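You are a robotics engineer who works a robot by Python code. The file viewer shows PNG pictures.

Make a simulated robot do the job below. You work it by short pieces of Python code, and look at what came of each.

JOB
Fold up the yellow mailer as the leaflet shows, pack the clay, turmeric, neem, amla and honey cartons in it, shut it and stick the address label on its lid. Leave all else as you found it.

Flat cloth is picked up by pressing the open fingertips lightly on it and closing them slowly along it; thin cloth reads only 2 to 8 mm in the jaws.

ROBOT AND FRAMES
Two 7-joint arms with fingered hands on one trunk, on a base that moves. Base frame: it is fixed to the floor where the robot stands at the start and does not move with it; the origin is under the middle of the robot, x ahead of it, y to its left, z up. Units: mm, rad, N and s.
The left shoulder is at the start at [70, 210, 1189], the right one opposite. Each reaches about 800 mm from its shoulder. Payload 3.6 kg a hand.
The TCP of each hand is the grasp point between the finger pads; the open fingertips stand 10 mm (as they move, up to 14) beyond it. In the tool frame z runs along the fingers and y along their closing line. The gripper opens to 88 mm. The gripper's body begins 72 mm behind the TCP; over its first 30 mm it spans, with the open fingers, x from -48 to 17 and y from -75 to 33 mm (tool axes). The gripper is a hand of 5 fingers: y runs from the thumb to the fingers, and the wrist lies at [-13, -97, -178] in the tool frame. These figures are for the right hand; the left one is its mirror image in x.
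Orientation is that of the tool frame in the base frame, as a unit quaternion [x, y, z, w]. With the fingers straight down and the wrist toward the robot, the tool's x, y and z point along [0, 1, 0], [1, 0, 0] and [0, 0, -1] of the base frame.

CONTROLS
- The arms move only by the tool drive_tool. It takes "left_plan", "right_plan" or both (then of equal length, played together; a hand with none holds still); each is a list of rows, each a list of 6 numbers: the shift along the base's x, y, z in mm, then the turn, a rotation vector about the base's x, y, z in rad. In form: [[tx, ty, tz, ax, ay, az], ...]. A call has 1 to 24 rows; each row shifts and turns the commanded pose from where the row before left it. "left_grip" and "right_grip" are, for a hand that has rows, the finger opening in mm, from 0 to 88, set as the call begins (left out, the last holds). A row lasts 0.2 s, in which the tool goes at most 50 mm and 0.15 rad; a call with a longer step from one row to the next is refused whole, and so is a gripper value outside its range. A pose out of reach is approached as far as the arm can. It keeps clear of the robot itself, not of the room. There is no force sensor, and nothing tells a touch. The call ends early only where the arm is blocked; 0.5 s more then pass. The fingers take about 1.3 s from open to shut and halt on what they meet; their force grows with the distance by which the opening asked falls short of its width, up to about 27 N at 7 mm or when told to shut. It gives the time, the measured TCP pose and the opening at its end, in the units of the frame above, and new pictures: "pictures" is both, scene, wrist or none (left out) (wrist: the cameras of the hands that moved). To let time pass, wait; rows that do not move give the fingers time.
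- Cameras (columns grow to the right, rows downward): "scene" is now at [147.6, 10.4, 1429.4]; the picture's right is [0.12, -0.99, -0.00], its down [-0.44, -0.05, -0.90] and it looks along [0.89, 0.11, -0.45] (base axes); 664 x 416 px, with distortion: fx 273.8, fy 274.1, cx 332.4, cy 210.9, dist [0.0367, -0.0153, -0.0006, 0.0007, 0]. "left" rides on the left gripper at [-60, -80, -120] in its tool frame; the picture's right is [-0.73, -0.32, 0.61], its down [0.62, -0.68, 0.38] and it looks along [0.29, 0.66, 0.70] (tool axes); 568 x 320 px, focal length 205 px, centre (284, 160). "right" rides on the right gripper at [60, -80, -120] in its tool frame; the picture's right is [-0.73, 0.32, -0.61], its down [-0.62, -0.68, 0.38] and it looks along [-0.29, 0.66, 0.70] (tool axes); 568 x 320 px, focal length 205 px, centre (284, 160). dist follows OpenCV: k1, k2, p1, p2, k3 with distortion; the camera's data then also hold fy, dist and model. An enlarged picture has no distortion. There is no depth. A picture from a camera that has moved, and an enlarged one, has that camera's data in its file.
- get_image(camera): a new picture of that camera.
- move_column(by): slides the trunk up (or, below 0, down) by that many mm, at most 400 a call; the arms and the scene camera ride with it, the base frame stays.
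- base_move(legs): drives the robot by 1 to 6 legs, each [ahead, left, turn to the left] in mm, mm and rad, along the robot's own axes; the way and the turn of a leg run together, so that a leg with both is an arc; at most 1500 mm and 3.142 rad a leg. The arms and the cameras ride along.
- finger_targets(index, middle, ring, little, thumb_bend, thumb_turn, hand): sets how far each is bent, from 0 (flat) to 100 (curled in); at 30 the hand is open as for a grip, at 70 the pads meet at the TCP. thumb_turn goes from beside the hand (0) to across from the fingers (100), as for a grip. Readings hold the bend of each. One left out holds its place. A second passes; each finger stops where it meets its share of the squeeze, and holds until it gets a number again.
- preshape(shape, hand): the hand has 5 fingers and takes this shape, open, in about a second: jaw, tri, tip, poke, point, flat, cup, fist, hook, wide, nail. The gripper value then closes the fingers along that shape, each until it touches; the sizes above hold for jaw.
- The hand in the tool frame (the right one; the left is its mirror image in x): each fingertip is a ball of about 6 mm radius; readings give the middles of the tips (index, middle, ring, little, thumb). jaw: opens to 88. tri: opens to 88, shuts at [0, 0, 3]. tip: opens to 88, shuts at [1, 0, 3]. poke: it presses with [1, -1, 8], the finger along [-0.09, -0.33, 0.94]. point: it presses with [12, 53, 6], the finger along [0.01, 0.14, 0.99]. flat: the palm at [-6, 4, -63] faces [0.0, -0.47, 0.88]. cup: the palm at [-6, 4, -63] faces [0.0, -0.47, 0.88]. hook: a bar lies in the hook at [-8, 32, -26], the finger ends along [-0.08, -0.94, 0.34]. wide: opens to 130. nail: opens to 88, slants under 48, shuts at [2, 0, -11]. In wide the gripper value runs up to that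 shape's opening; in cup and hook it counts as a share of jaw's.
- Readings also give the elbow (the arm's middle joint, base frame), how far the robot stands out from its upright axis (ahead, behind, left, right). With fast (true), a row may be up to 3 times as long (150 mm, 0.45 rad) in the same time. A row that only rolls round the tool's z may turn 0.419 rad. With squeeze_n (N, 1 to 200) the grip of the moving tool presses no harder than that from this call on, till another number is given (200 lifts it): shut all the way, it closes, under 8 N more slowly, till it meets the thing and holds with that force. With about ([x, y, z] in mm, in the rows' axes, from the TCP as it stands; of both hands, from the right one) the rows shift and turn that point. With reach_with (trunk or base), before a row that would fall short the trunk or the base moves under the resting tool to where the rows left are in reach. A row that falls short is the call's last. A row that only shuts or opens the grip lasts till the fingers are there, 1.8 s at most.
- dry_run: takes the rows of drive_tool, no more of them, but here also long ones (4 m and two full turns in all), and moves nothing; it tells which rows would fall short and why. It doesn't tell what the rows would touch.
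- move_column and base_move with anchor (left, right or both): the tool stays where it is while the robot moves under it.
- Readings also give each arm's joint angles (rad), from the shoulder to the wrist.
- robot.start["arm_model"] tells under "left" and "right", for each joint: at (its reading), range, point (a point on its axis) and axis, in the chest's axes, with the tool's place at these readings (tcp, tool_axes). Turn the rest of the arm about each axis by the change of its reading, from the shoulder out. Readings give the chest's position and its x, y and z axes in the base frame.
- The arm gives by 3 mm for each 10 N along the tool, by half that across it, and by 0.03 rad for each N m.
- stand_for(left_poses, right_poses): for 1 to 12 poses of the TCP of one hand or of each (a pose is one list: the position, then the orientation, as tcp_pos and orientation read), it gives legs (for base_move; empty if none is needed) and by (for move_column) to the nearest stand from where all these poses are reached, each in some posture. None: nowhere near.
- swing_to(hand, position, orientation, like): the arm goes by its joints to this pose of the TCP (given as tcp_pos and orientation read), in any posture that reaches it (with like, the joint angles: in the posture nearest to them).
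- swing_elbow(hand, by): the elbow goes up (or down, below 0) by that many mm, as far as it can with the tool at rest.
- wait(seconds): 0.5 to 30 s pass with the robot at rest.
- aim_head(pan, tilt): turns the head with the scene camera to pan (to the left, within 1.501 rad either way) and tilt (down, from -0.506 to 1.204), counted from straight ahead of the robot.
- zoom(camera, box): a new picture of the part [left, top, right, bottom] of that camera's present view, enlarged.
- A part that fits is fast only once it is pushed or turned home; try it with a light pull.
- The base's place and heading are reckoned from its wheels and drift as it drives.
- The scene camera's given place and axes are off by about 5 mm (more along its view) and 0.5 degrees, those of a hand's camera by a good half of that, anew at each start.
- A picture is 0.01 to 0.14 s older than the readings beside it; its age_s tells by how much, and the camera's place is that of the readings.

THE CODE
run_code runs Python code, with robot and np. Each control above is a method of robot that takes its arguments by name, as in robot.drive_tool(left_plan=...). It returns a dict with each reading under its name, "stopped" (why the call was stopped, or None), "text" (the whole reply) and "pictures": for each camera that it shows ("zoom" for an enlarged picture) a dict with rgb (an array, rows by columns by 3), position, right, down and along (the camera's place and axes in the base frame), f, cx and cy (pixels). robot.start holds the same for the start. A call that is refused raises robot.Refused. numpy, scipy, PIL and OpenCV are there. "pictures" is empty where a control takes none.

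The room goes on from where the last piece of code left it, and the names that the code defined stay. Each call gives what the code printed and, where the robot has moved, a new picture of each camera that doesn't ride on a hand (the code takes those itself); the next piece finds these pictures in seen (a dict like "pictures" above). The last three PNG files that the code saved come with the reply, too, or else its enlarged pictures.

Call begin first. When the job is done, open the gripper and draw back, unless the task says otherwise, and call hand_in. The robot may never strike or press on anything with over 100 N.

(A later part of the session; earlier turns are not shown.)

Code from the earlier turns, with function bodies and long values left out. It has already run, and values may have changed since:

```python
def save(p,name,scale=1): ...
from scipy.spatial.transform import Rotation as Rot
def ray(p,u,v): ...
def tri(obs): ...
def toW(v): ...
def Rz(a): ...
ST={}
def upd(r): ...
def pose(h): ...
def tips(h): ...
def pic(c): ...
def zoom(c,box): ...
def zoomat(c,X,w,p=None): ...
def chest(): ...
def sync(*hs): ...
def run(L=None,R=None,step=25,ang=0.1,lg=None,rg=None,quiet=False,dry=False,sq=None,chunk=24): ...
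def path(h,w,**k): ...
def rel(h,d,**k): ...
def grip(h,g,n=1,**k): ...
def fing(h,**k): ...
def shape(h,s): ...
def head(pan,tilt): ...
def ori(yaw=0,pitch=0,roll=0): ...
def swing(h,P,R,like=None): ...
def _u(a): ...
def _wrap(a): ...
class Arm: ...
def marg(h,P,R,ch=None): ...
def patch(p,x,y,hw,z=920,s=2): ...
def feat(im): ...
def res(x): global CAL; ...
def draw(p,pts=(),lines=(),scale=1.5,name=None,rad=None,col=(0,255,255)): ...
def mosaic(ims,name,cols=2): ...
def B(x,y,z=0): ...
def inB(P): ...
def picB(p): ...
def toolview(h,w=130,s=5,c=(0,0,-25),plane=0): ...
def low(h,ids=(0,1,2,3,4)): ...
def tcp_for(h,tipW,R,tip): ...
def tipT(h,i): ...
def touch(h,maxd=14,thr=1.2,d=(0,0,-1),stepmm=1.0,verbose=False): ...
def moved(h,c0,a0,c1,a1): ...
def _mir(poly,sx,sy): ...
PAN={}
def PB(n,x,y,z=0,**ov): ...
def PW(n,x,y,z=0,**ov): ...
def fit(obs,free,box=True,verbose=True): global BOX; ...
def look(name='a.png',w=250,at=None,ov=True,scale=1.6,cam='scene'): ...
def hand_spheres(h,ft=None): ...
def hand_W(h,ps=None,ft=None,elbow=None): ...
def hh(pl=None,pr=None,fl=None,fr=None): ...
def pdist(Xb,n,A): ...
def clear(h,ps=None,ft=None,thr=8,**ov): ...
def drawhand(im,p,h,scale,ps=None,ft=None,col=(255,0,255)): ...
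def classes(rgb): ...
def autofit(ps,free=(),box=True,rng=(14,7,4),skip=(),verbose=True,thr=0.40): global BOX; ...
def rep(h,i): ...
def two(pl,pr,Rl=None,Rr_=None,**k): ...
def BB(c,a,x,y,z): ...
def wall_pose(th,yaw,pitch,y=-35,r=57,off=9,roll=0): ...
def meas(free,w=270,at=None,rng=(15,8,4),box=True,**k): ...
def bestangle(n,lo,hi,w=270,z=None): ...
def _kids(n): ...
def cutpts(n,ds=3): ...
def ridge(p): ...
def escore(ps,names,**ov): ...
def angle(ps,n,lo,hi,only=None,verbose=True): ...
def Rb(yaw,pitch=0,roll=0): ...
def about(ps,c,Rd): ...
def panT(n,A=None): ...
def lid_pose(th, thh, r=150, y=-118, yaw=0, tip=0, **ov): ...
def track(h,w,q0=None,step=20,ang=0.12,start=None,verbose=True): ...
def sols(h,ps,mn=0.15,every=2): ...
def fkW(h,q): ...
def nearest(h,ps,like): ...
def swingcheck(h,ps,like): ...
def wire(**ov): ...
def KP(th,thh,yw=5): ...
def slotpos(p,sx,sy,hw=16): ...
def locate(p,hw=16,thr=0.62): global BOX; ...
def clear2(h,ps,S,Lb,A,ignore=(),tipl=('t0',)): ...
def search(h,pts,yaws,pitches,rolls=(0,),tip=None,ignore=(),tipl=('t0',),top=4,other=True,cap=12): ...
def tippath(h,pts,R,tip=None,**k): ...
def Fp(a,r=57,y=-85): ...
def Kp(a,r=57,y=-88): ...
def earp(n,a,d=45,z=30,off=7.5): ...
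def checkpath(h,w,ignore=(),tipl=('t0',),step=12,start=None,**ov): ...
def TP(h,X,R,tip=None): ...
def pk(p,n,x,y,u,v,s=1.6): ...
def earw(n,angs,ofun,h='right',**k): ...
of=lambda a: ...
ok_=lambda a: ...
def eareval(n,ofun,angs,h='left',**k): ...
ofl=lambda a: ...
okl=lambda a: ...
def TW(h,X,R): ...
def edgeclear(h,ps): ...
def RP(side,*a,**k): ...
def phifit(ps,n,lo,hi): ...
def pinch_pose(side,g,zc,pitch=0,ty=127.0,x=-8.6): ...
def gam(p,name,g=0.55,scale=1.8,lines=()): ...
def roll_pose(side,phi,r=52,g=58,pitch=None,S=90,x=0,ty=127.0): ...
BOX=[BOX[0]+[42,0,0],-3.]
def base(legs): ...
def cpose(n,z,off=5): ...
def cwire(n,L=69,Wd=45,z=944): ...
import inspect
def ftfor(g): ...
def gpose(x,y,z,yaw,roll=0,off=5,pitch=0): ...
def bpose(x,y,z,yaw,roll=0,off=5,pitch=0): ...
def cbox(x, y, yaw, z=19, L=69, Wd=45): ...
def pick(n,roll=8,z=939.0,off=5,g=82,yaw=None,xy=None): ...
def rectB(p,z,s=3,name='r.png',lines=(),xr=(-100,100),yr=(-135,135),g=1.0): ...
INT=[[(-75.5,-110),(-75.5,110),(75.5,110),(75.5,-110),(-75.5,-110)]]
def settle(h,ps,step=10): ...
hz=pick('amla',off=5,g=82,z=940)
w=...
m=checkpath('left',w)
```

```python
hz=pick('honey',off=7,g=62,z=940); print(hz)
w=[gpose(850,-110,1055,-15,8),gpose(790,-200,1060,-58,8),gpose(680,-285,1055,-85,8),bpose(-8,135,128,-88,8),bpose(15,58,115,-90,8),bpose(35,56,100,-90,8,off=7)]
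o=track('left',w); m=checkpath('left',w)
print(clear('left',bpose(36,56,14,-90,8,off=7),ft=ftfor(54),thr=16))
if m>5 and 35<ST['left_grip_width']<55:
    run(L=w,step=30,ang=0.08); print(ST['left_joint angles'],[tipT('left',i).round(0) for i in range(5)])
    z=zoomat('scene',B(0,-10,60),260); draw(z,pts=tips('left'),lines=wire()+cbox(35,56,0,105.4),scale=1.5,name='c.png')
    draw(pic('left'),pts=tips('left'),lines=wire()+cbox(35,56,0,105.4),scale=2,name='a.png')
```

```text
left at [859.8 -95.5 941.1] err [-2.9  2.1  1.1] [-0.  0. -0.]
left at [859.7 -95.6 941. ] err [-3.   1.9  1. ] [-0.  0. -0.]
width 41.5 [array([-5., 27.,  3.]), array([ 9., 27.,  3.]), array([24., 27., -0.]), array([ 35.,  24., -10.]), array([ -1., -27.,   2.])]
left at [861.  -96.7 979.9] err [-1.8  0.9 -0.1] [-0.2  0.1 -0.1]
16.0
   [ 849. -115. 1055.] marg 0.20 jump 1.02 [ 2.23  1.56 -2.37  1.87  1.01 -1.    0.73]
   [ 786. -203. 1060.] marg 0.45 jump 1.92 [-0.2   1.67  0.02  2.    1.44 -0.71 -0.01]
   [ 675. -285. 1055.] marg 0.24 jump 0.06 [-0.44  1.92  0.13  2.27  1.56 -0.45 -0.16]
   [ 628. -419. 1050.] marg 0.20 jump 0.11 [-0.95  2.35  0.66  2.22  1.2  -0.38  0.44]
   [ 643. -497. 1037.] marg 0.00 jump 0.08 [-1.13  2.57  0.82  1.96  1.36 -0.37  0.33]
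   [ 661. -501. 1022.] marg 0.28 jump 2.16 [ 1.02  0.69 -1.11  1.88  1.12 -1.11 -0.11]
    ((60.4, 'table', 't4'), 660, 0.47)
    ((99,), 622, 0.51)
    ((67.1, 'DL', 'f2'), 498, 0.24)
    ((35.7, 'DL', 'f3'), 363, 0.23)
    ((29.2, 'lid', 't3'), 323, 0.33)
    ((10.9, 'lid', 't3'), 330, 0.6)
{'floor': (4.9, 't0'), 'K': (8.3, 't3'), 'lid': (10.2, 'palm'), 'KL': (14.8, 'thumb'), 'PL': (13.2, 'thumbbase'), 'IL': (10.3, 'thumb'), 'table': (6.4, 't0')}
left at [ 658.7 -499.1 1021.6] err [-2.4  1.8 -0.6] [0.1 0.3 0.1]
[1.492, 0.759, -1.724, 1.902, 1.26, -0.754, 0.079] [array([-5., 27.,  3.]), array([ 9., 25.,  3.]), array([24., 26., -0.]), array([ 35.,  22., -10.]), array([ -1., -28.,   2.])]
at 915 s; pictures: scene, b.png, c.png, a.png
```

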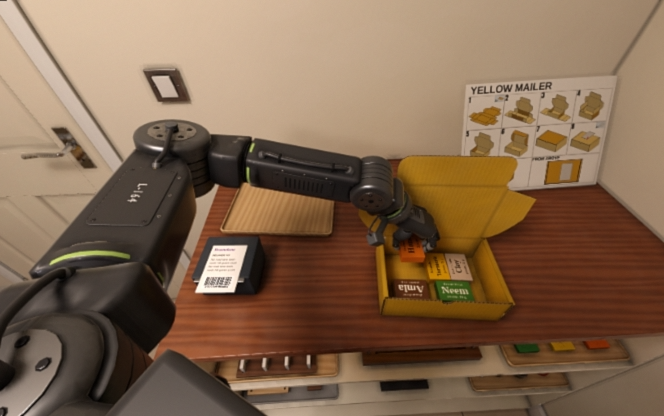

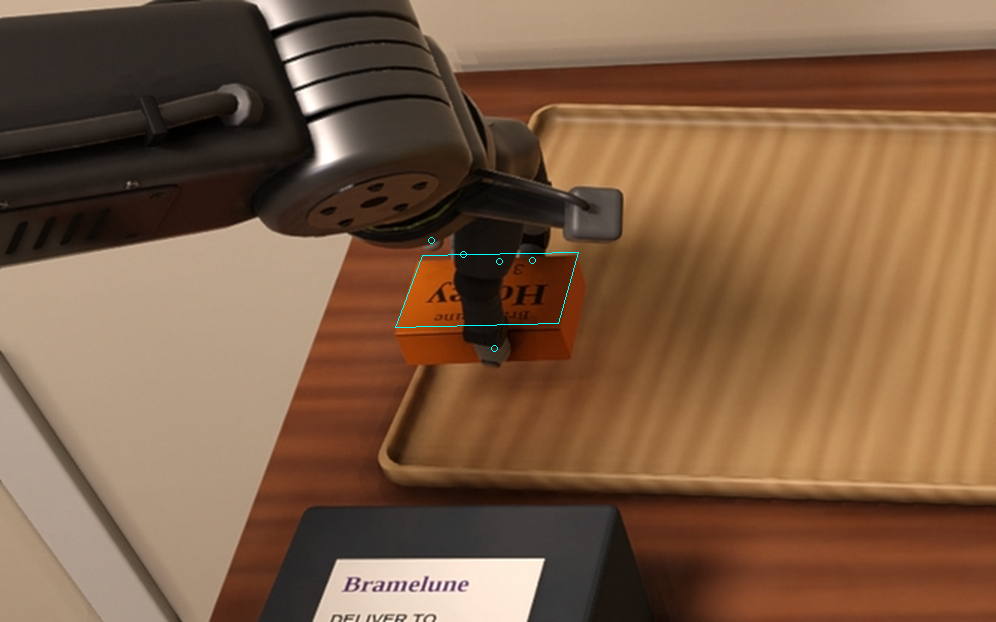

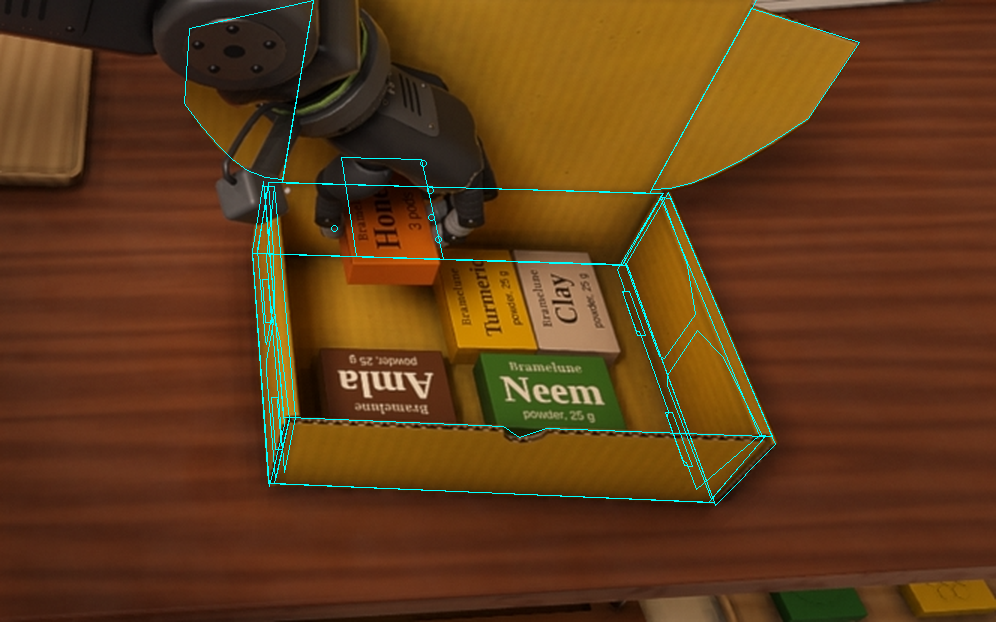

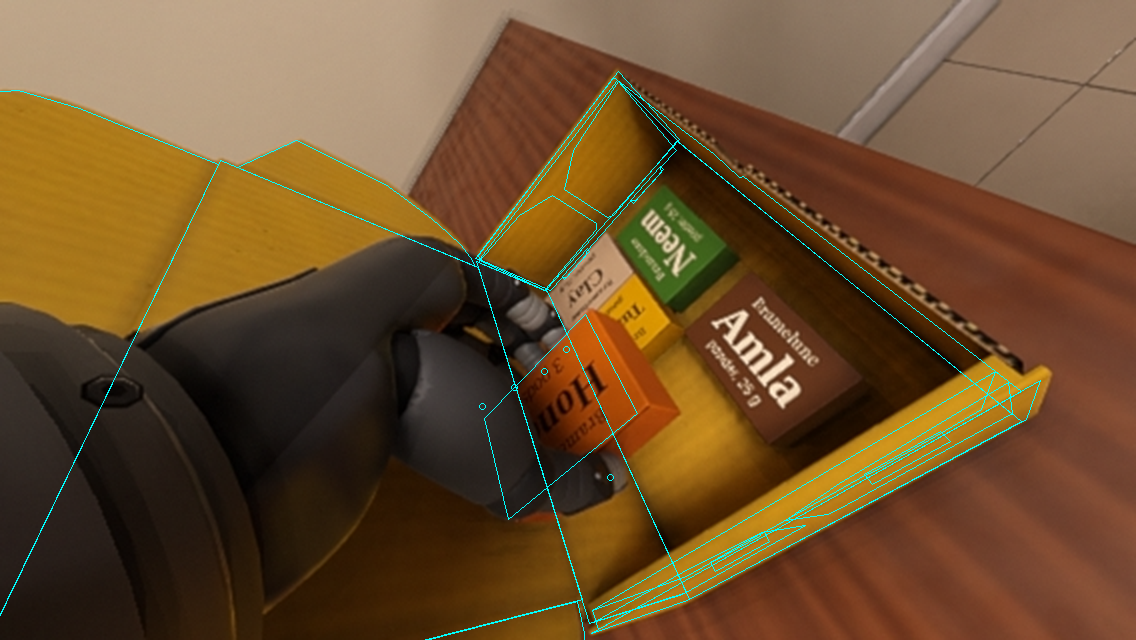

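```python
run(L=[bpose(37.5,55,70,-90,8,off=7),bpose(38,55,40,-90,8,off=7)],step=14); print(inB(pose('left')[0])+[7,0,0],clear('left',thr=12))
run(L=[bpose(38,55,15.2,-90,8,off=7)],step=6); print(inB(pose('left')[0])+[7,0,0],clear('left',thr=12))
z=zoomat('scene',B(0,-10,60),260); draw(z,pts=tips('left'),lines=wire()+cbox(36,57,0),scale=1.5,name='c.png')
draw(pic('left'),pts=tips('left'),lines=wire()+cbox(36,57,0),scale=2,name='a.png')
```

```text
left at [ 661.5 -500.5  964.6] err [-2.5  1.7  2.4] [-0.1  0.2 -0.1]
[35.357 56.444 42.4  ] {'K': (9.4, 't3'), 'lid': (10.5, 'f3')}
left at [ 662.2 -500.1  937.4] err [-1.7  2.1 -0. ] [-0.1  0.2 -0.1]
[36.077 56.894 15.2  ] {'floor': (5.8, 't0'), 'K': (8.2, 't3'), 'lid': (9.9, 'palm'), 'table': (7.3, 't0')}
at 919 s; pictures: scene, c.png, a.png
```

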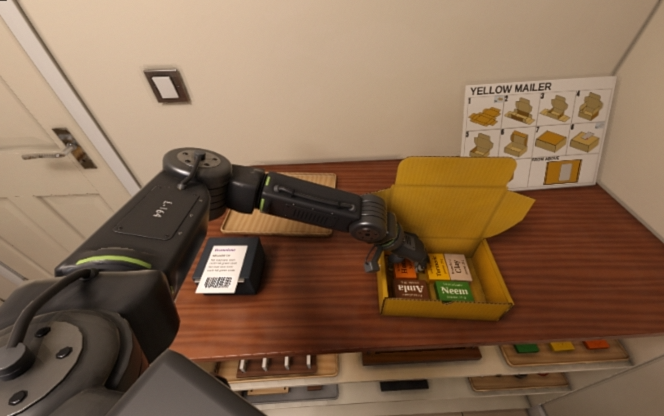

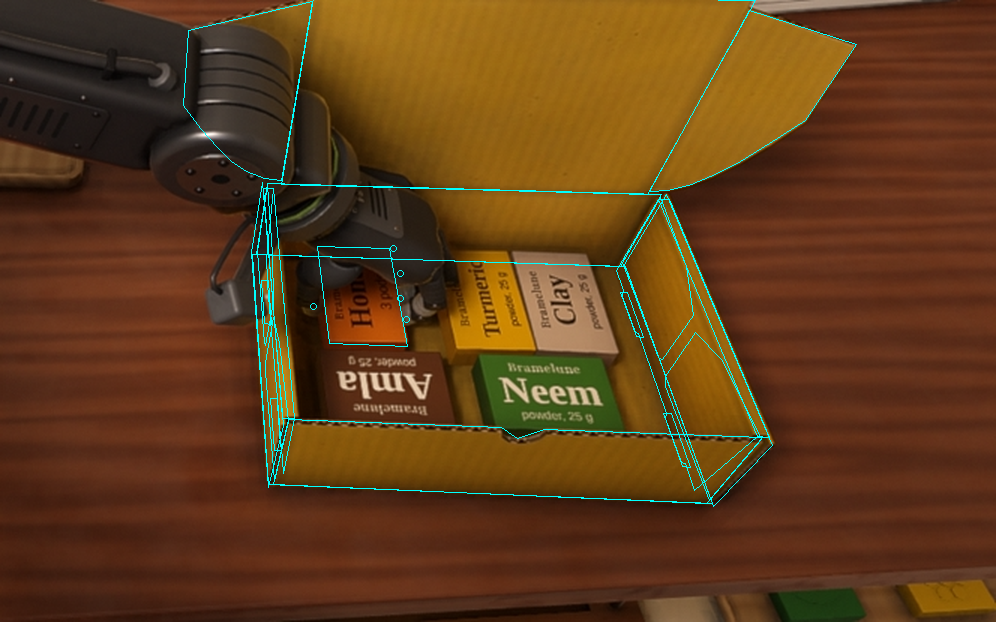

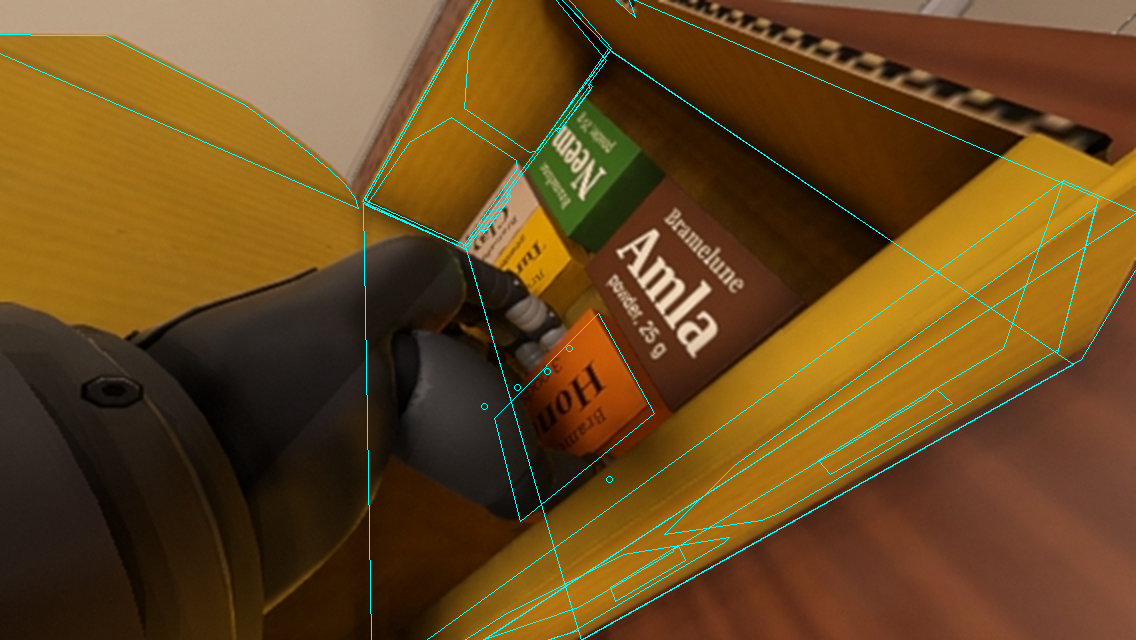

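```python
grip('left',54); print(ST['left_grip_width'],clear('left',thr=12))
run(L=[bpose(36,55,45,-90,8,off=7),bpose(15,58,120,-90,8)],step=15)
w=[bpose(-5,140,128,-88,8),gpose(680,-285,1075,-85,8),gpose(760,-150,1110,-70,4),gpose(780,-20,1120,-60,0)]
m=checkpath('left',w)
run(L=w,step=30,ang=0.08)
z=zoomat('scene',B(30,0,90),400); autofit(z,['K'],rng=(25,12,6,4),skip=('FL','FR','KR','KL'))
rectB(zoomat('scene',B(0,0,20),220),19,lines=INT)
zl=zoom('scene',[455,70,625,195]); save(zl,'b.png')
zp=zoomat('scene',np.array([630,-105,970.]),130); save(zp,'c.png')
```

```text
left at [ 661.7 -499.3  937.3] err [-2.3  2.9 -0.1] [-0.1  0.2 -0.1]
53.6 {'floor': (5.7, 't4'), 'K': (8.9, 't3'), 'lid': (10.5, 'palm'), 'PL': (11.4, 'thumbbase'), 'IL': (8.4, 'thumb'), 'table': (7.2, 't4')}
left at [ 641.2 -493.8 1041.9] err [-2.1  3.3 -0.3] [-0.1  0.2 -0.1]
    ((31.7, 'lid', 't3'), 327, 0.29)
    ((30.6, 'DL', 't3'), 378, 0.22)
    ((70.0, 'DL', 'f1'), 509, 0.24)
    ((99,), 674, 0.55)
left at [ 775.7  -20.6 1121.2] err [0.1 1.9 1.2] [-0.1 -0.2 -0.1]
BOX [ 628.  -554.   922.2] -5.45 {'K': 89.0} n 276 med 0.36
at 927 s; pictures: scene, r.png, b.png, c.png
```

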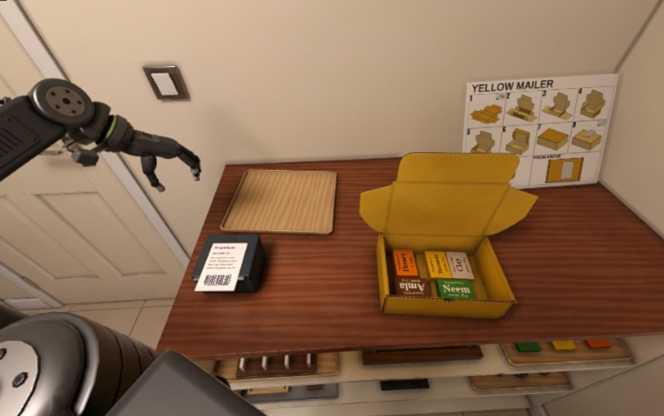

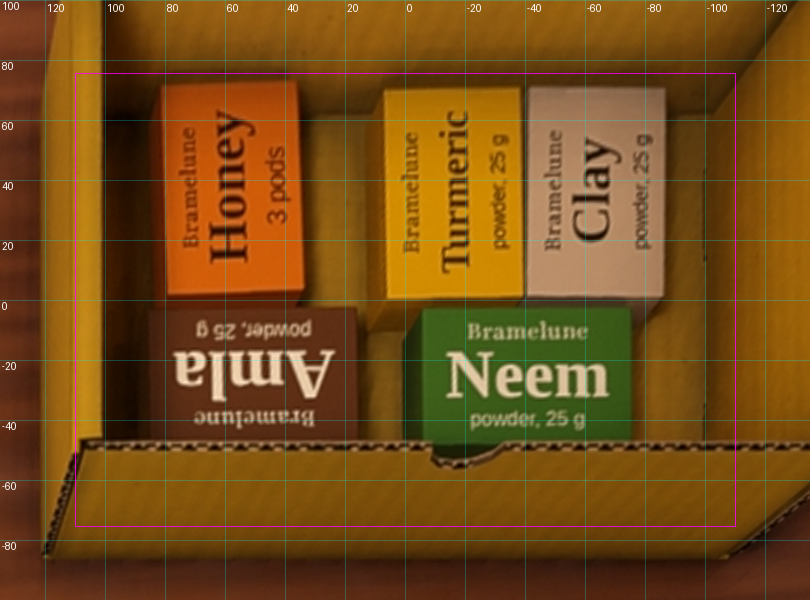

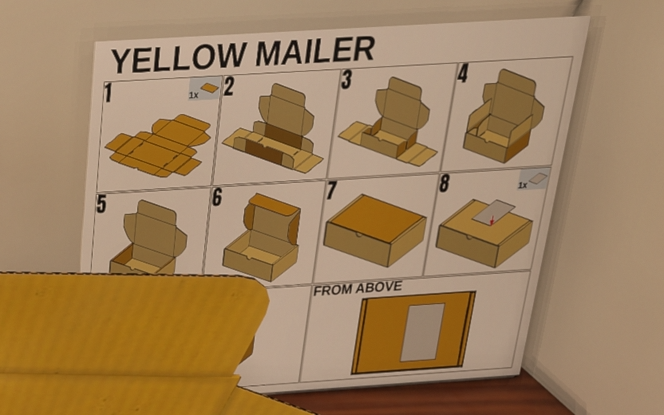

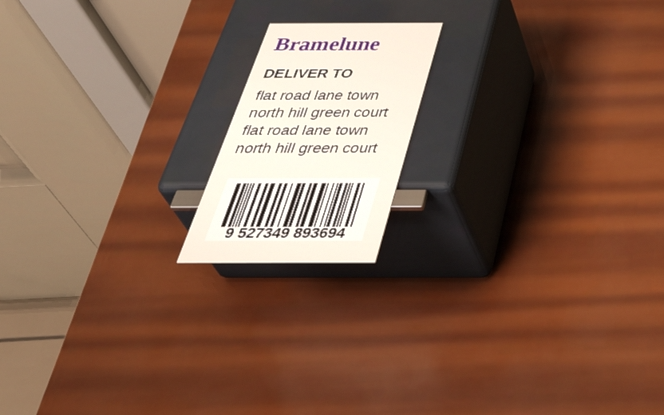

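```python
print(PAN['DL'] if 'DL' in PAN else PAN.keys())
print(PAN['T'])
cp,cR=chest(); print(cp,cR.round(2), ST['trunk travel left (down, up)'], ST['stands out'])
def shake(h,a,tilt=0,roll=0):
    """handshake: tool z at azimuth a (box frame), tilt>0 points fingers down; roll>0 turns the palm down"""
    a=np.radians(a); zz=np.array([np.cos(a),np.sin(a),0]); s=1 if h=='left' else -1
    yy=s*np.array([-np.sin(a),np.cos(a),0]); xx=np.cross(yy,zz)
    R=np.c_[xx,yy,zz]
    R=Rot.from_rotvec(np.array([-np.sin(a),np.cos(a),0])*np.radians(tilt)).as_matrix()@R
    R=R@Rot.from_rotvec([0,0,s*np.radians(roll)]).as_matrix()
    return Rz(BOX[1])@R
print(shake('left',-60,0,20).round(2)); print(shake('right',60,0,20).round(2))
def flap_pose(h,D,a,tilt=0,roll=0,d=48,fx=245,ft=None):
    n='DL' if h=='left' else 'DR'; s=1 if h=='left' else -1
    X=PW(n,fx,s*(107.5+d),-7.5,**{n:D}); R=shake(h,a,tilt,roll)
    t=np.array([9*s,50,3.]) if ft is None else ft
    return (X-R@t,R)
def tuckpinch(h,y,s=38,pitch=15,yaw=0,**ov):
    return (PW('T',297+s,y,-0.75,**ov),Rb(yaw,pitch))
for (cx_,cy_,cz_) in [(125,-540,1310),(80,-540,1310),(125,-540,1380),(80,-540,1380),(40,-540,1350)]:
    ch=(np.array([cx_,cy_,cz_],float),Rz(-3)@Rz(30.7)@cR)
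    print((cx_,cy_,cz_))
    for h in('left','right'):
        s=1 if h=='left' else -1
        print('  ',h,'flap',[round(marg(h,*flap_pose(h,D,-s*a),ch),2) for D,a in[(0,65),(60,55),(120,40)]],'pinch',[round(marg(h,*tuckpinch(h,-s*30,pitch=p_),ch),2) for p_ in (0,15,25)],
          'fold',[round(marg(h,*tuckpinch(h,0,pitch=p_,T=T_),ch),2) for p_,T_ in ((50,60),(80,105))])
```

```text
('lid', (0, 107.5), (1, 0), [(150.5, 107.5), (152, 118), (158, 129), (167, 139), (179, 148), (194, 158), (213, 169), (269, 169), (290, 107.5)])
('lid', (297, 0), (0, -1), [(297, 102.5), (342, 102.5), (356, 97), (362, 83), (362, -83), (356, -97), (342, -102.5), (297, -102.5)])
[ 188.821 -297.049 1274.2  ] [[ 0.86  0.51  0.  ]
 [-0.51  0.86 -0.  ]
 [-0.   -0.    1.  ]] [-811.0, 129.0] [425.0, 267.0, 650.0, 581.0]
[[ 0.31  0.85  0.42]
 [ 0.14  0.39 -0.91]
 [-0.94  0.34  0.  ]]
[[-0.28  0.77  0.58]
 [ 0.2  -0.54  0.81]
 [ 0.94  0.34  0.  ]]
(125, -540, 1310)
   left flap [np.float64(0.63), np.float64(0.4), np.float64(0.39)] pinch [np.float64(0.44), np.float64(0.39), np.float64(0.33)] fold [np.float64(0.37), np.float64(0.57)]
   right flap [np.float64(0.53), np.float64(0.35), np.float64(0.42)] pinch [np.float64(0.41), np.float64(0.35), np.float64(0.28)] fold [np.float64(0.31), np.float64(0.48)]
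(80, -540, 1310)
   left flap [np.float64(0.8), np.float64(0.54), np.float64(0.52)] pinch [np.float64(0.43), np.float64(0.43), np.float64(0.39)] fold [np.float64(0.4), np.float64(0.58)]
   right flap [np.float64(0.7), np.float64(0.49), np.float64(0.56)] pinch [np.float64(0.4), np.float64(0.4), np.float64(0.33)] fold [np.float64(0.33), np.float64(0.47)]
(125, -540, 1380)
   left flap [np.float64(0.83), np.float64(0.6), np.float64(0.59)] pinch [np.float64(0.43), np.float64(0.38), np.float64(0.28)] fold [np.float64(0.47), np.float64(0.54)]
   right flap [np.float64(0.74), np.float64(0.56), np.float64(0.63)] pinch [np.float64(0.4), np.float64(0.34), np.float64(0.24)] fold [np.float64(0.38), np.float64(0.45)]
(80, -540, 1380)
   left flap [np.float64(1.01), np.float64(0.74), np.float64(0.72)] pinch [np.float64(0.47), np.float64(0.44), np.float64(0.36)] fold [np.float64(0.5), np.float64(0.54)]
   right flap [np.float64(0.9), np.float64(0.69), np.float64(0.65)] pinch [np.float64(0.41), np.float64(0.38), np.float64(0.31)] fold [np.float64(0.4), np.float64(0.43)]
(40, -540, 1350)
   left flap [np.float64(1.09), np.float64(0.8), np.float64(0.65)] pinch [np.float64(0.45), np.float64(0.48), np.float64(0.45)] fold [np.float64(0.5), np.float64(0.55)]
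   right flap [np.float64(0.97), np.float64(0.67), np.float64(0.63)] pinch [np.float64(0.36), np.float64(0.41), np.float64(0.38)] fold [np.float64(0.4), np.float64(0.43)]
at 927 s; pictures: none, as the robot has not moved
```

```python
print(toW(ST['right_elbow']).round(), toW(ST['left_elbow']).round(), ST['right_joint angles'], ST['left_joint angles'])
run(L=[(np.array([700,-120,1130.]),ori(-60))],lg=88)
base([[-100,0,0],[0,0,np.radians(27.7)]])
print(toW(ST['right_elbow']).round(), toW(ST['left_elbow']).round(), pose('left')[0].round(), pose('right')[0].round(), ST['stands out'])
```

```text
[ -20. -773. 1322.] [ 455.  143. 1268.] [0.574, 1.777, -0.801, 2.126, 2.22, -0.955, -1.166] [1.669, 1.881, -1.559, 1.689, 1.988, -1.189, -0.77]
left at [ 696.8 -119.2 1130.3] err [-3.2  0.8  0.3] [-0.1 -0.4  0. ]
None [ 102. -246. 1268.] -2.1 []
[ 146. -763. 1317.] [  97.  261. 1268.] [ 462.  155. 1131.] [ 434. -589. 1064.] [415.0, 267.0, 562.0, 582.0]
at 932 s; pictures: scene
```

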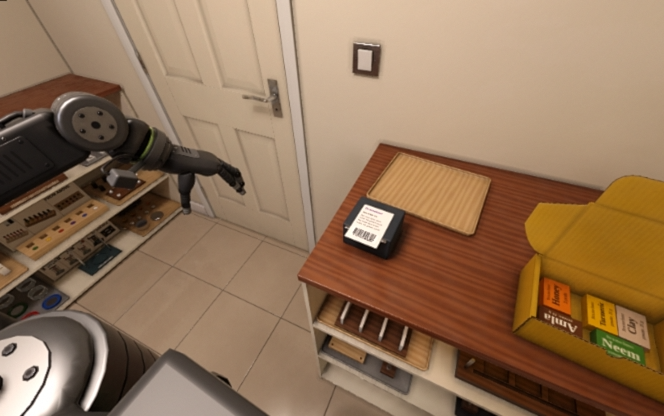

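```python
zp2=zoomat('scene',np.array([630,-105,970.]),110); save(zp2,'c.png')
r=upd(robot.move_column(by=80)); sync(); print(chest()[0])
psR=(np.array([440,-470,1150.]),shake('right',35,10,10)); psL=(np.array([440,-20,1150.]),shake('left',-30,10,10))
print('R'); sols('right',psR,0.25,every=3); print('L'); sols('left',psL,0.25,every=3)
```

```text
[ 102.421 -246.296 1349.1  ]
R
L
at 933 s; pictures: scene, c.png
```

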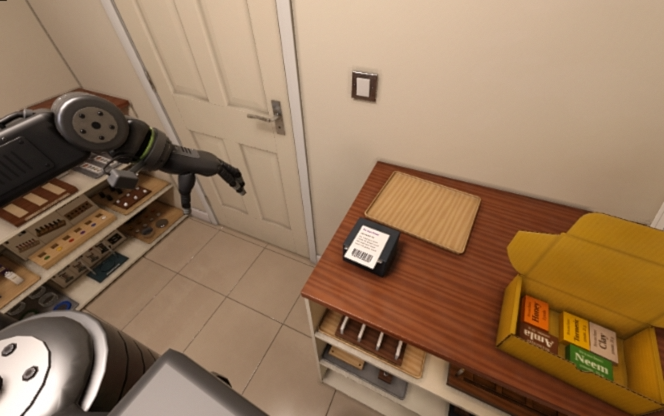

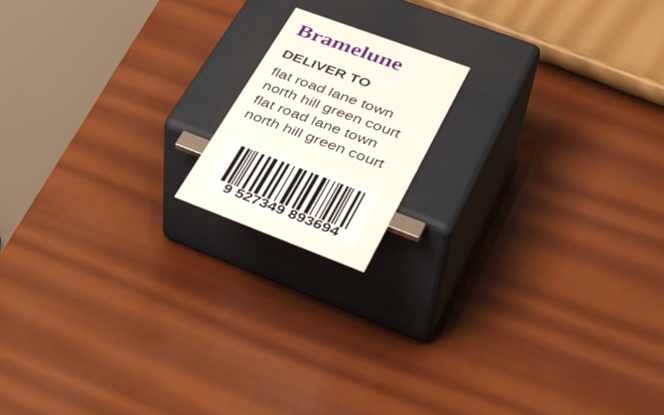

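```python
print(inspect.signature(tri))
psR=(np.array([560,-470,1170.]),shake('right',35,10,10)); psL=(np.array([560,-20,1170.]),shake('left',-30,10,10))
print('R'); sols('right',psR,0.3,every=3); print('L'); sols('left',psL,0.3,every=3)
LP={'bl':((269,23),(296,8)),'br':((442.5,23),(470,68)),'fr':((376,262.5),(364,272)),'fl':((177,263),(175,197)),'barR':((426,204),(419,235)),'barL':((171,205),(175,145)),'footR':((493,275),(432,341))}
def tri2(p1,a,p2,b):
    o1=np.array(p1['position']);o2=np.array(p2['position']); d1=ray(p1,*a);d2=ray(p2,*b)
    d1=d1[1] if isinstance(d1,tuple) else d1; d2=d2[1] if isinstance(d2,tuple) else d2
    t=np.linalg.lstsq(np.c_[d1,-d2],o2-o1,rcond=None)[0]; A=o1+t[0]*d1;Bb=o2+t[1]*d2
    return (A+Bb)/2,np.linalg.norm(A-Bb)
for k,(a,b) in LP.items(): 
    X,e=tri2(zp,a,zp2,b); print(k,X.round(1),round(e,1))
print(zp['position'],zp2['position'])
```

```text
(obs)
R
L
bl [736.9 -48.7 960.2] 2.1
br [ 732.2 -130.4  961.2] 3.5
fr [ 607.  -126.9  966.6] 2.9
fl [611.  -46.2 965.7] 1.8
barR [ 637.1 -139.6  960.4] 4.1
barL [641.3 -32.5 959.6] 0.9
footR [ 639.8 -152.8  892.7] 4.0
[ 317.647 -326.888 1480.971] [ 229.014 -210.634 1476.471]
at 933 s; pictures: none, as the robot has not moved
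```

```python
cp,cR=chest(); d=cR.T@(np.array([80,-528,cp[2]])-cp); print(d)
base([[float(d[0]),float(d[1]),0]])
head(0,0.65)
z=zoomat('scene',B(30,0,110),380); autofit(z,['K'],rng=(25,12,6,4),skip=('FL','FR','KR','KL'))
draw(z,lines=wire(),scale=1.7,name='a.png')
print(pose('left')[0].round(),pose('right')[0].round(),ST['right_joint angles'],ST['left_joint angles'])
```

```text
[ -11.838 -282.35    -0.028]
None [  82. -530. 1349.] -1.7 []
BOX [ 632.2 -545.8  922.2] -4.48 {'K': 88.8} n 276 med 0.56
[ 439. -129. 1212.] [ 415. -871. 1144.] [0.579, 1.782, -0.792, 2.128, 2.227, -0.965, -1.161] [1.606, 1.967, -1.452, 2.176, 1.847, -1.082, -0.337]
at 937 s; pictures: scene, a.png
```

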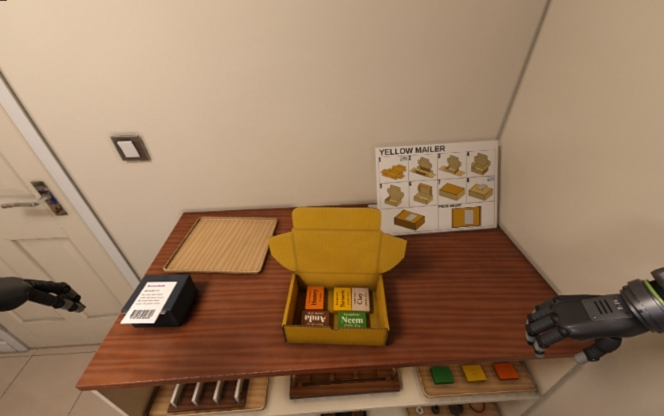

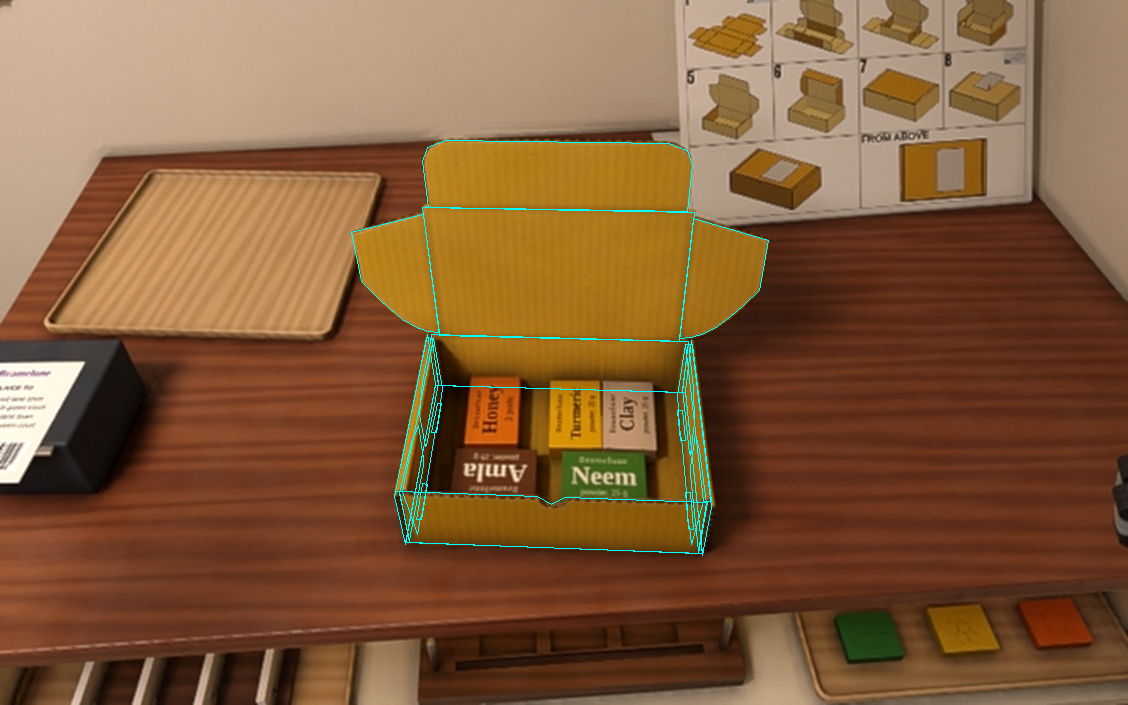

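```python
zl2=zoom('scene',[372,135,504,240]); save(zl2,'c.png')
pp=tuckpinch('left',-25,s=36,pitch=0)
wL=[(np.array([560,-200,1250.]),Rb(-45,5)),(np.array([660,-420,1260.]),Rb(-15,5)),(pp[0]+[0,0,65],pp[1])]
track('left',wL+[pp]); checkpath('left',wL)
print(clear('left',pp,ft=ftfor(40),thr=20))
def ftR(g): return ftfor(g)*[-1,1,1]
for tilt,roll in[(0,0),(15,0),(25,0)]:
    print(tilt,roll)
    for D,a in[(0,65),(30,62),(60,55),(90,45),(120,35)]:
        ps=flap_pose('right',D,a,tilt,roll,fx=240)
        print('  ',D,inB(ps[0]).round(),round(marg('right',*ps),2),clear('right',ps,ft=ftR(88),thr=10,DR=D))
```

```text
[ 560. -200. 1250.] marg 0.23 jump 0.46 [ 2.46  1.43 -2.32  1.83  2.07 -1.03 -0.56]
   [ 660. -420. 1260.] marg 0.18 jump 0.17 [ 2.29  0.64 -2.28  1.81  1.49 -0.7   0.93]
   [ 713. -577. 1244.] marg 0.30 jump 0.10 [ 2.04  0.07 -2.11  1.22  1.6  -0.97  1.14]
   [ 713. -577. 1179.] marg 0.42 jump 0.04 [ 1.93  0.07 -2.14  1.25  1.46 -0.91  1.26]
    ((99,), 602, 0.37)
    ((57.6, 'T', 't0'), 418, 0.52)
    ((39.5, 'T', 't1'), 290, 0.43)
{'T': (19.2, 't4')}
0 0
   0 [  41. -137.  172.] 0.83 {'DR': (-4.0, 'f0')}
   30 [  17. -132.  173.] 0.72 {'DR': (0.3, 't0')}
   60 [  -0. -112.  173.] 0.62 {'DR': (0.9, 't0')}
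   90 [ -5. -82. 174.] 0.61 {'DR': (1.5, 't0')}
   120 [  4. -51. 173.] 0.58 {'DR': (1.5, 't1')}
15 0
   0 [  42. -135.  173.] 0.71 {'DR': (-4.7, 'f0')}
   30 [  18. -130.  173.] 0.6 {'DR': (0.1, 't0')}
   60 [   1. -110.  174.] 0.5 {'DR': (-0.7, 't0')}
   90 [ -4. -80. 174.] 0.49 {'DR': (-1.1, 't0')}
   120 [  6. -49. 174.] 0.48 {'DR': (-1.2, 't0')}
25 0
   0 [  43. -133.  173.] 0.66 {'DR': (-4.4, 'f0')}
   30 [  19. -128.  173.] 0.55 {'DR': (0.1, 't0')}
   60 [   2. -108.  174.] 0.46 {'DR': (-1.7, 't0')}
   90 [ -3. -79. 174.] 0.46 {'DR': (-2.7, 't0')}
   120 [  7. -48. 174.] 0.34 {'DR': (-3.3, 't0')}
at 937 s; pictures: c.png
```

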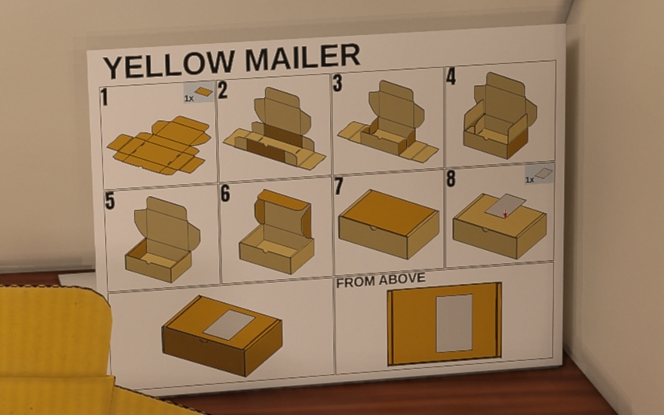

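```python
run(L=wL,step=30,ang=0.1,lg=44)
run(L=[pp],step=14)
print(ST['left_joint angles'],clear('left',thr=25))
draw(pic('left'),pts=tips('left'),lines=wire(),scale=2,name='a.png')
psr=flap_pose('right',-25,75,fx=240); pre=(psr[0]+Rz(BOX[1])@[-10,-90,10],psr[1])
print(inB(psr[0]).round(),pre[0].round()); sols('right',pre,0.4,every=3)
track('right',[(np.array([560,-860,1120.]),shake('right',70,40)),pre])
```

```text
left at [ 713.8 -579.1 1244.8] err [ 1.  -1.9  1.2] [ 0.3  0.  -0.1]
left at [ 714.1 -578.4 1180.6] err [ 1.2 -1.2  2. ] [ 0.3  0.2 -0.1]
[1.742, 0.164, -1.799, 1.279, 1.185, -1.14, 1.208] {'T': (20.3, 't4')}
[  58. -138.  172.] [ 662. -777. 1104.]
   [ 1.34  1.   -2.12  1.49  1.4   0.75  1.62] 0.44 [ 314. -996. 1291.]
   [ 1.02  1.06 -1.65  1.49  1.15  0.57  1.71] 0.84 [  286. -1002.  1254.]
   [ 0.68  1.03 -1.16  1.49  0.76  0.42  1.93] 0.99 [ 260. -997. 1214.]
   [ 0.43  0.93 -0.75  1.49  0.16  0.34  2.37] 0.63 [ 240. -981. 1174.]
   [ 1.25  1.03 -1.97  1.49 -1.82 -0.69 -1.5 ] 0.59 [ 305. -999. 1279.]
   [ 0.91  1.06 -1.48  1.49 -2.11 -0.52 -1.38] 0.76 [  277. -1002.  1241.]
   [ 0.21  0.62 -0.2   1.49  2.15 -0.5   0.07] 0.71 [ 220. -920. 1106.]
   [ 0.19  0.44  0.01  1.49  1.85 -0.66  0.2 ] 0.75 [ 221. -880. 1081.]
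   [ 0.21  0.27  0.2   1.49  1.63 -0.84  0.25] 0.57 [ 230. -836. 1066.]
   [ 560. -860. 1120.] marg 0.29 jump 0.31 [-0.5   1.81 -0.08  2.05  2.56  0.16  0.12]
   [ 662. -777. 1104.] marg 0.01 jump 1.35 [ 0.21  0.59 -0.17  1.49  2.1  -0.52  0.09]
at 944 s; pictures: scene, a.png
```

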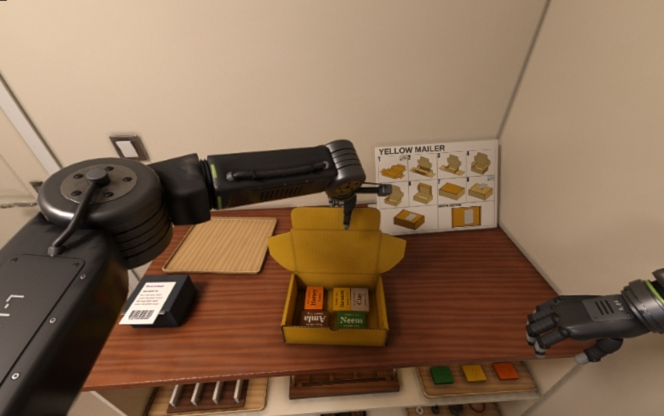

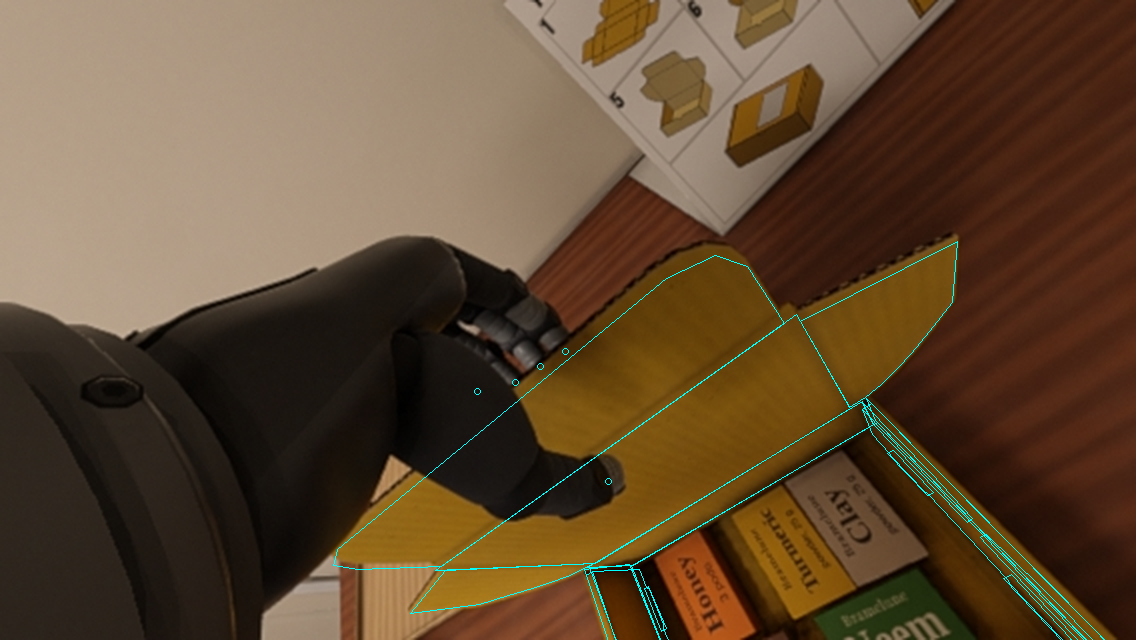

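```python
pre=(psr[0]+Rz(BOX[1])@[-25,-140,25],psr[1])
likeR=[0.19,0.44,0.01,1.49,1.85,-0.66,0.2]
q1=swingcheck('right',pre,likeR)
```

```text
[ 0.15  0.53  0.09  1.51  1.93 -0.74  0.2 ] marg 0.68 bbox [   81. -1098.  1047.] [ 683. -765. 1442.] other 154 {}
at 944 s; pictures: none, as the robot has not moved
```

```python
swing('right',*pre,like=q1); print(ST['right_joint angles'])
grip('right',88)
rel('left',Rz(BOX[1])@[1.5,0,0],quiet=True)
grip('left',0,sq=14); print(ST['left_grip_width'],[tipT('left',i).round(0) for i in range(5)],inB(tips('left')[4]))
z=zoomat('scene',B(30,0,130),420); draw(z,pts=np.r_[tips('left'),tips('right')],lines=wire(),scale=1.7,name='b.png')
draw(pic('right'),pts=tips('right'),lines=wire(),scale=2,name='a.png')
```

```text
right swung None (array([ 0.232, -0.645,  0.04 ]), array([-0.002, -0.181,  0.109]))
[0.148, 0.771, -0.175, 1.518, 2.381, -0.531, -0.035]
right at [ 643.7 -826.  1119.2] err [ 0.2 -0.6  0.1] [-0.2 -0.2  0.1]
left at [ 714.2 -578.3 1179.1] err [-0.1 -1.   0.5] [ 0.3  0.  -0.3]
1.0 [array([-4.,  2.,  3.]), array([9., 2., 2.]), array([23.,  2.,  0.]), array([ 36.,   1., -10.]), array([-0., -8.,  2.])] [ 76.146 -26.124 254.407]
at 951 s; pictures: scene, b.png, a.png
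```

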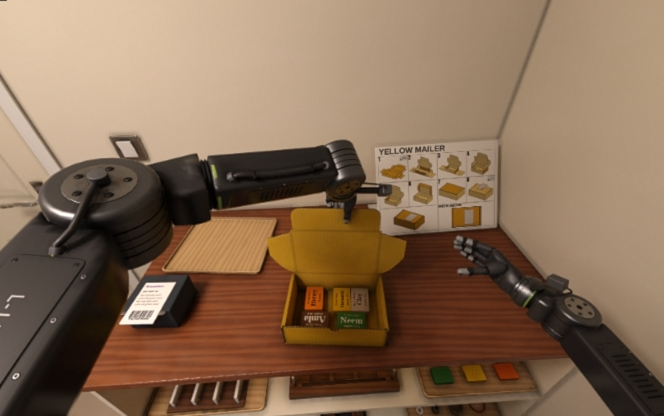

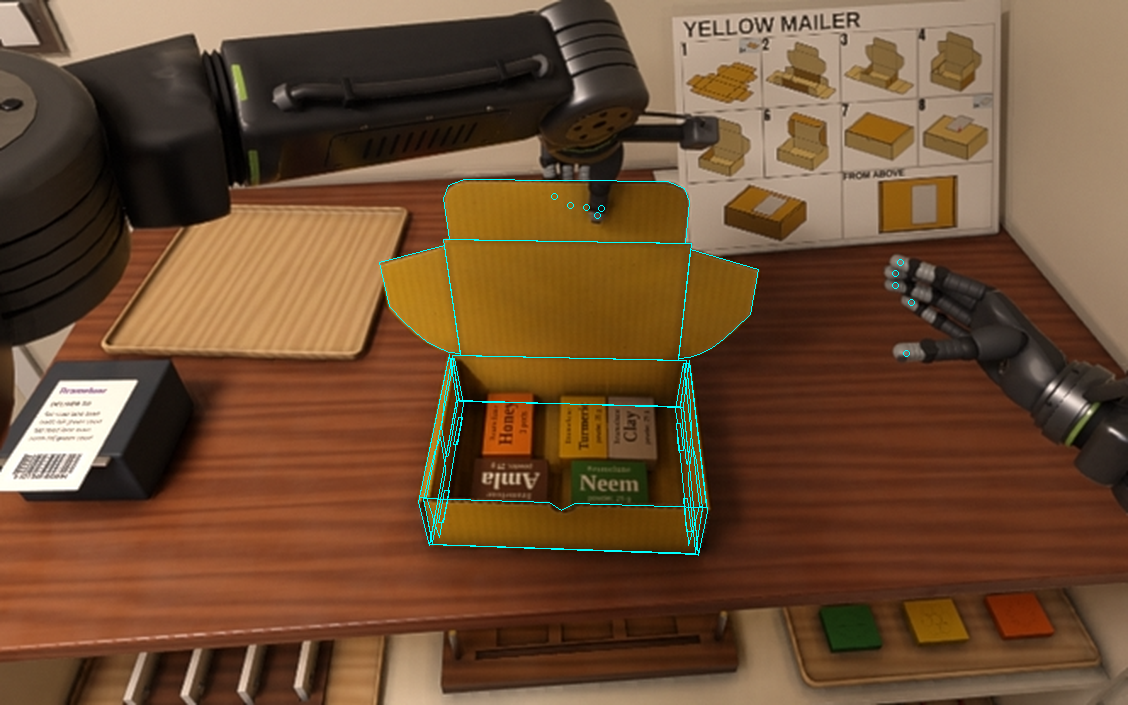

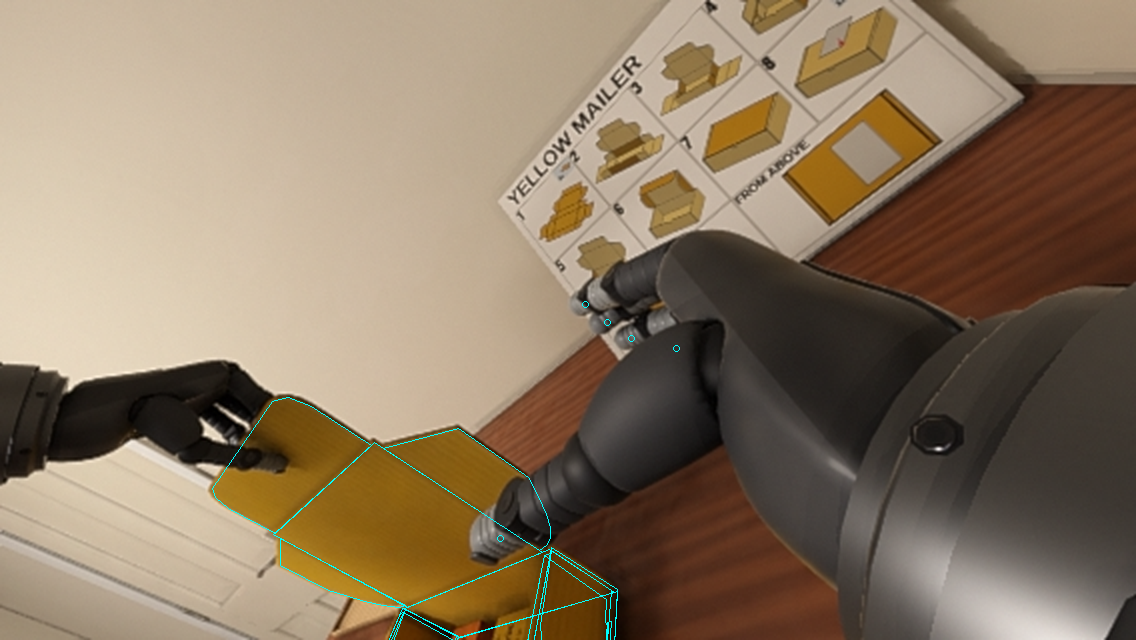

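```python
def aof(D): return np.interp(D,[-25,0,30,60,90,120,135],[75,75,68,58,48,40,36])
w=[(psr[0]+Rz(BOX[1])@[5,-50,0],psr[1]),psr]
checkpath('right',w)
run(R=w,step=20)
w=[flap_pose('right',D,aof(D),fx=240) for D in (-10,0,10,20,30,40,50)]
run(R=w,step=7,ang=0.05)
z=zoomat('scene',B(30,-30,130),380); draw(z,pts=np.r_[tips('left'),tips('right')],lines=wire(DR=50),scale=1.7,name='b.png')
draw(pic('left'),pts=tips('right'),lines=wire(DR=50),scale=2,name='a.png')
draw(pic('right'),pts=tips('right'),lines=wire(DR=50),scale=2,name='c.png')
```

```text
((37.2, 'DR', 't0'), 167, 0.94)
    ((10.9, 'DR', 't3'), 131, 0.99)
right at [ 679.8 -688.  1094.4] err [ 0.6 -0.3  0.3] [-0.1 -0.1 -0. ]
right at [ 625.7 -669.4 1095.6] err [ 0.3 -1.   0.2] [0.2 0.2 0.2]
at 957 s; pictures: scene, b.png, a.png, c.png
```

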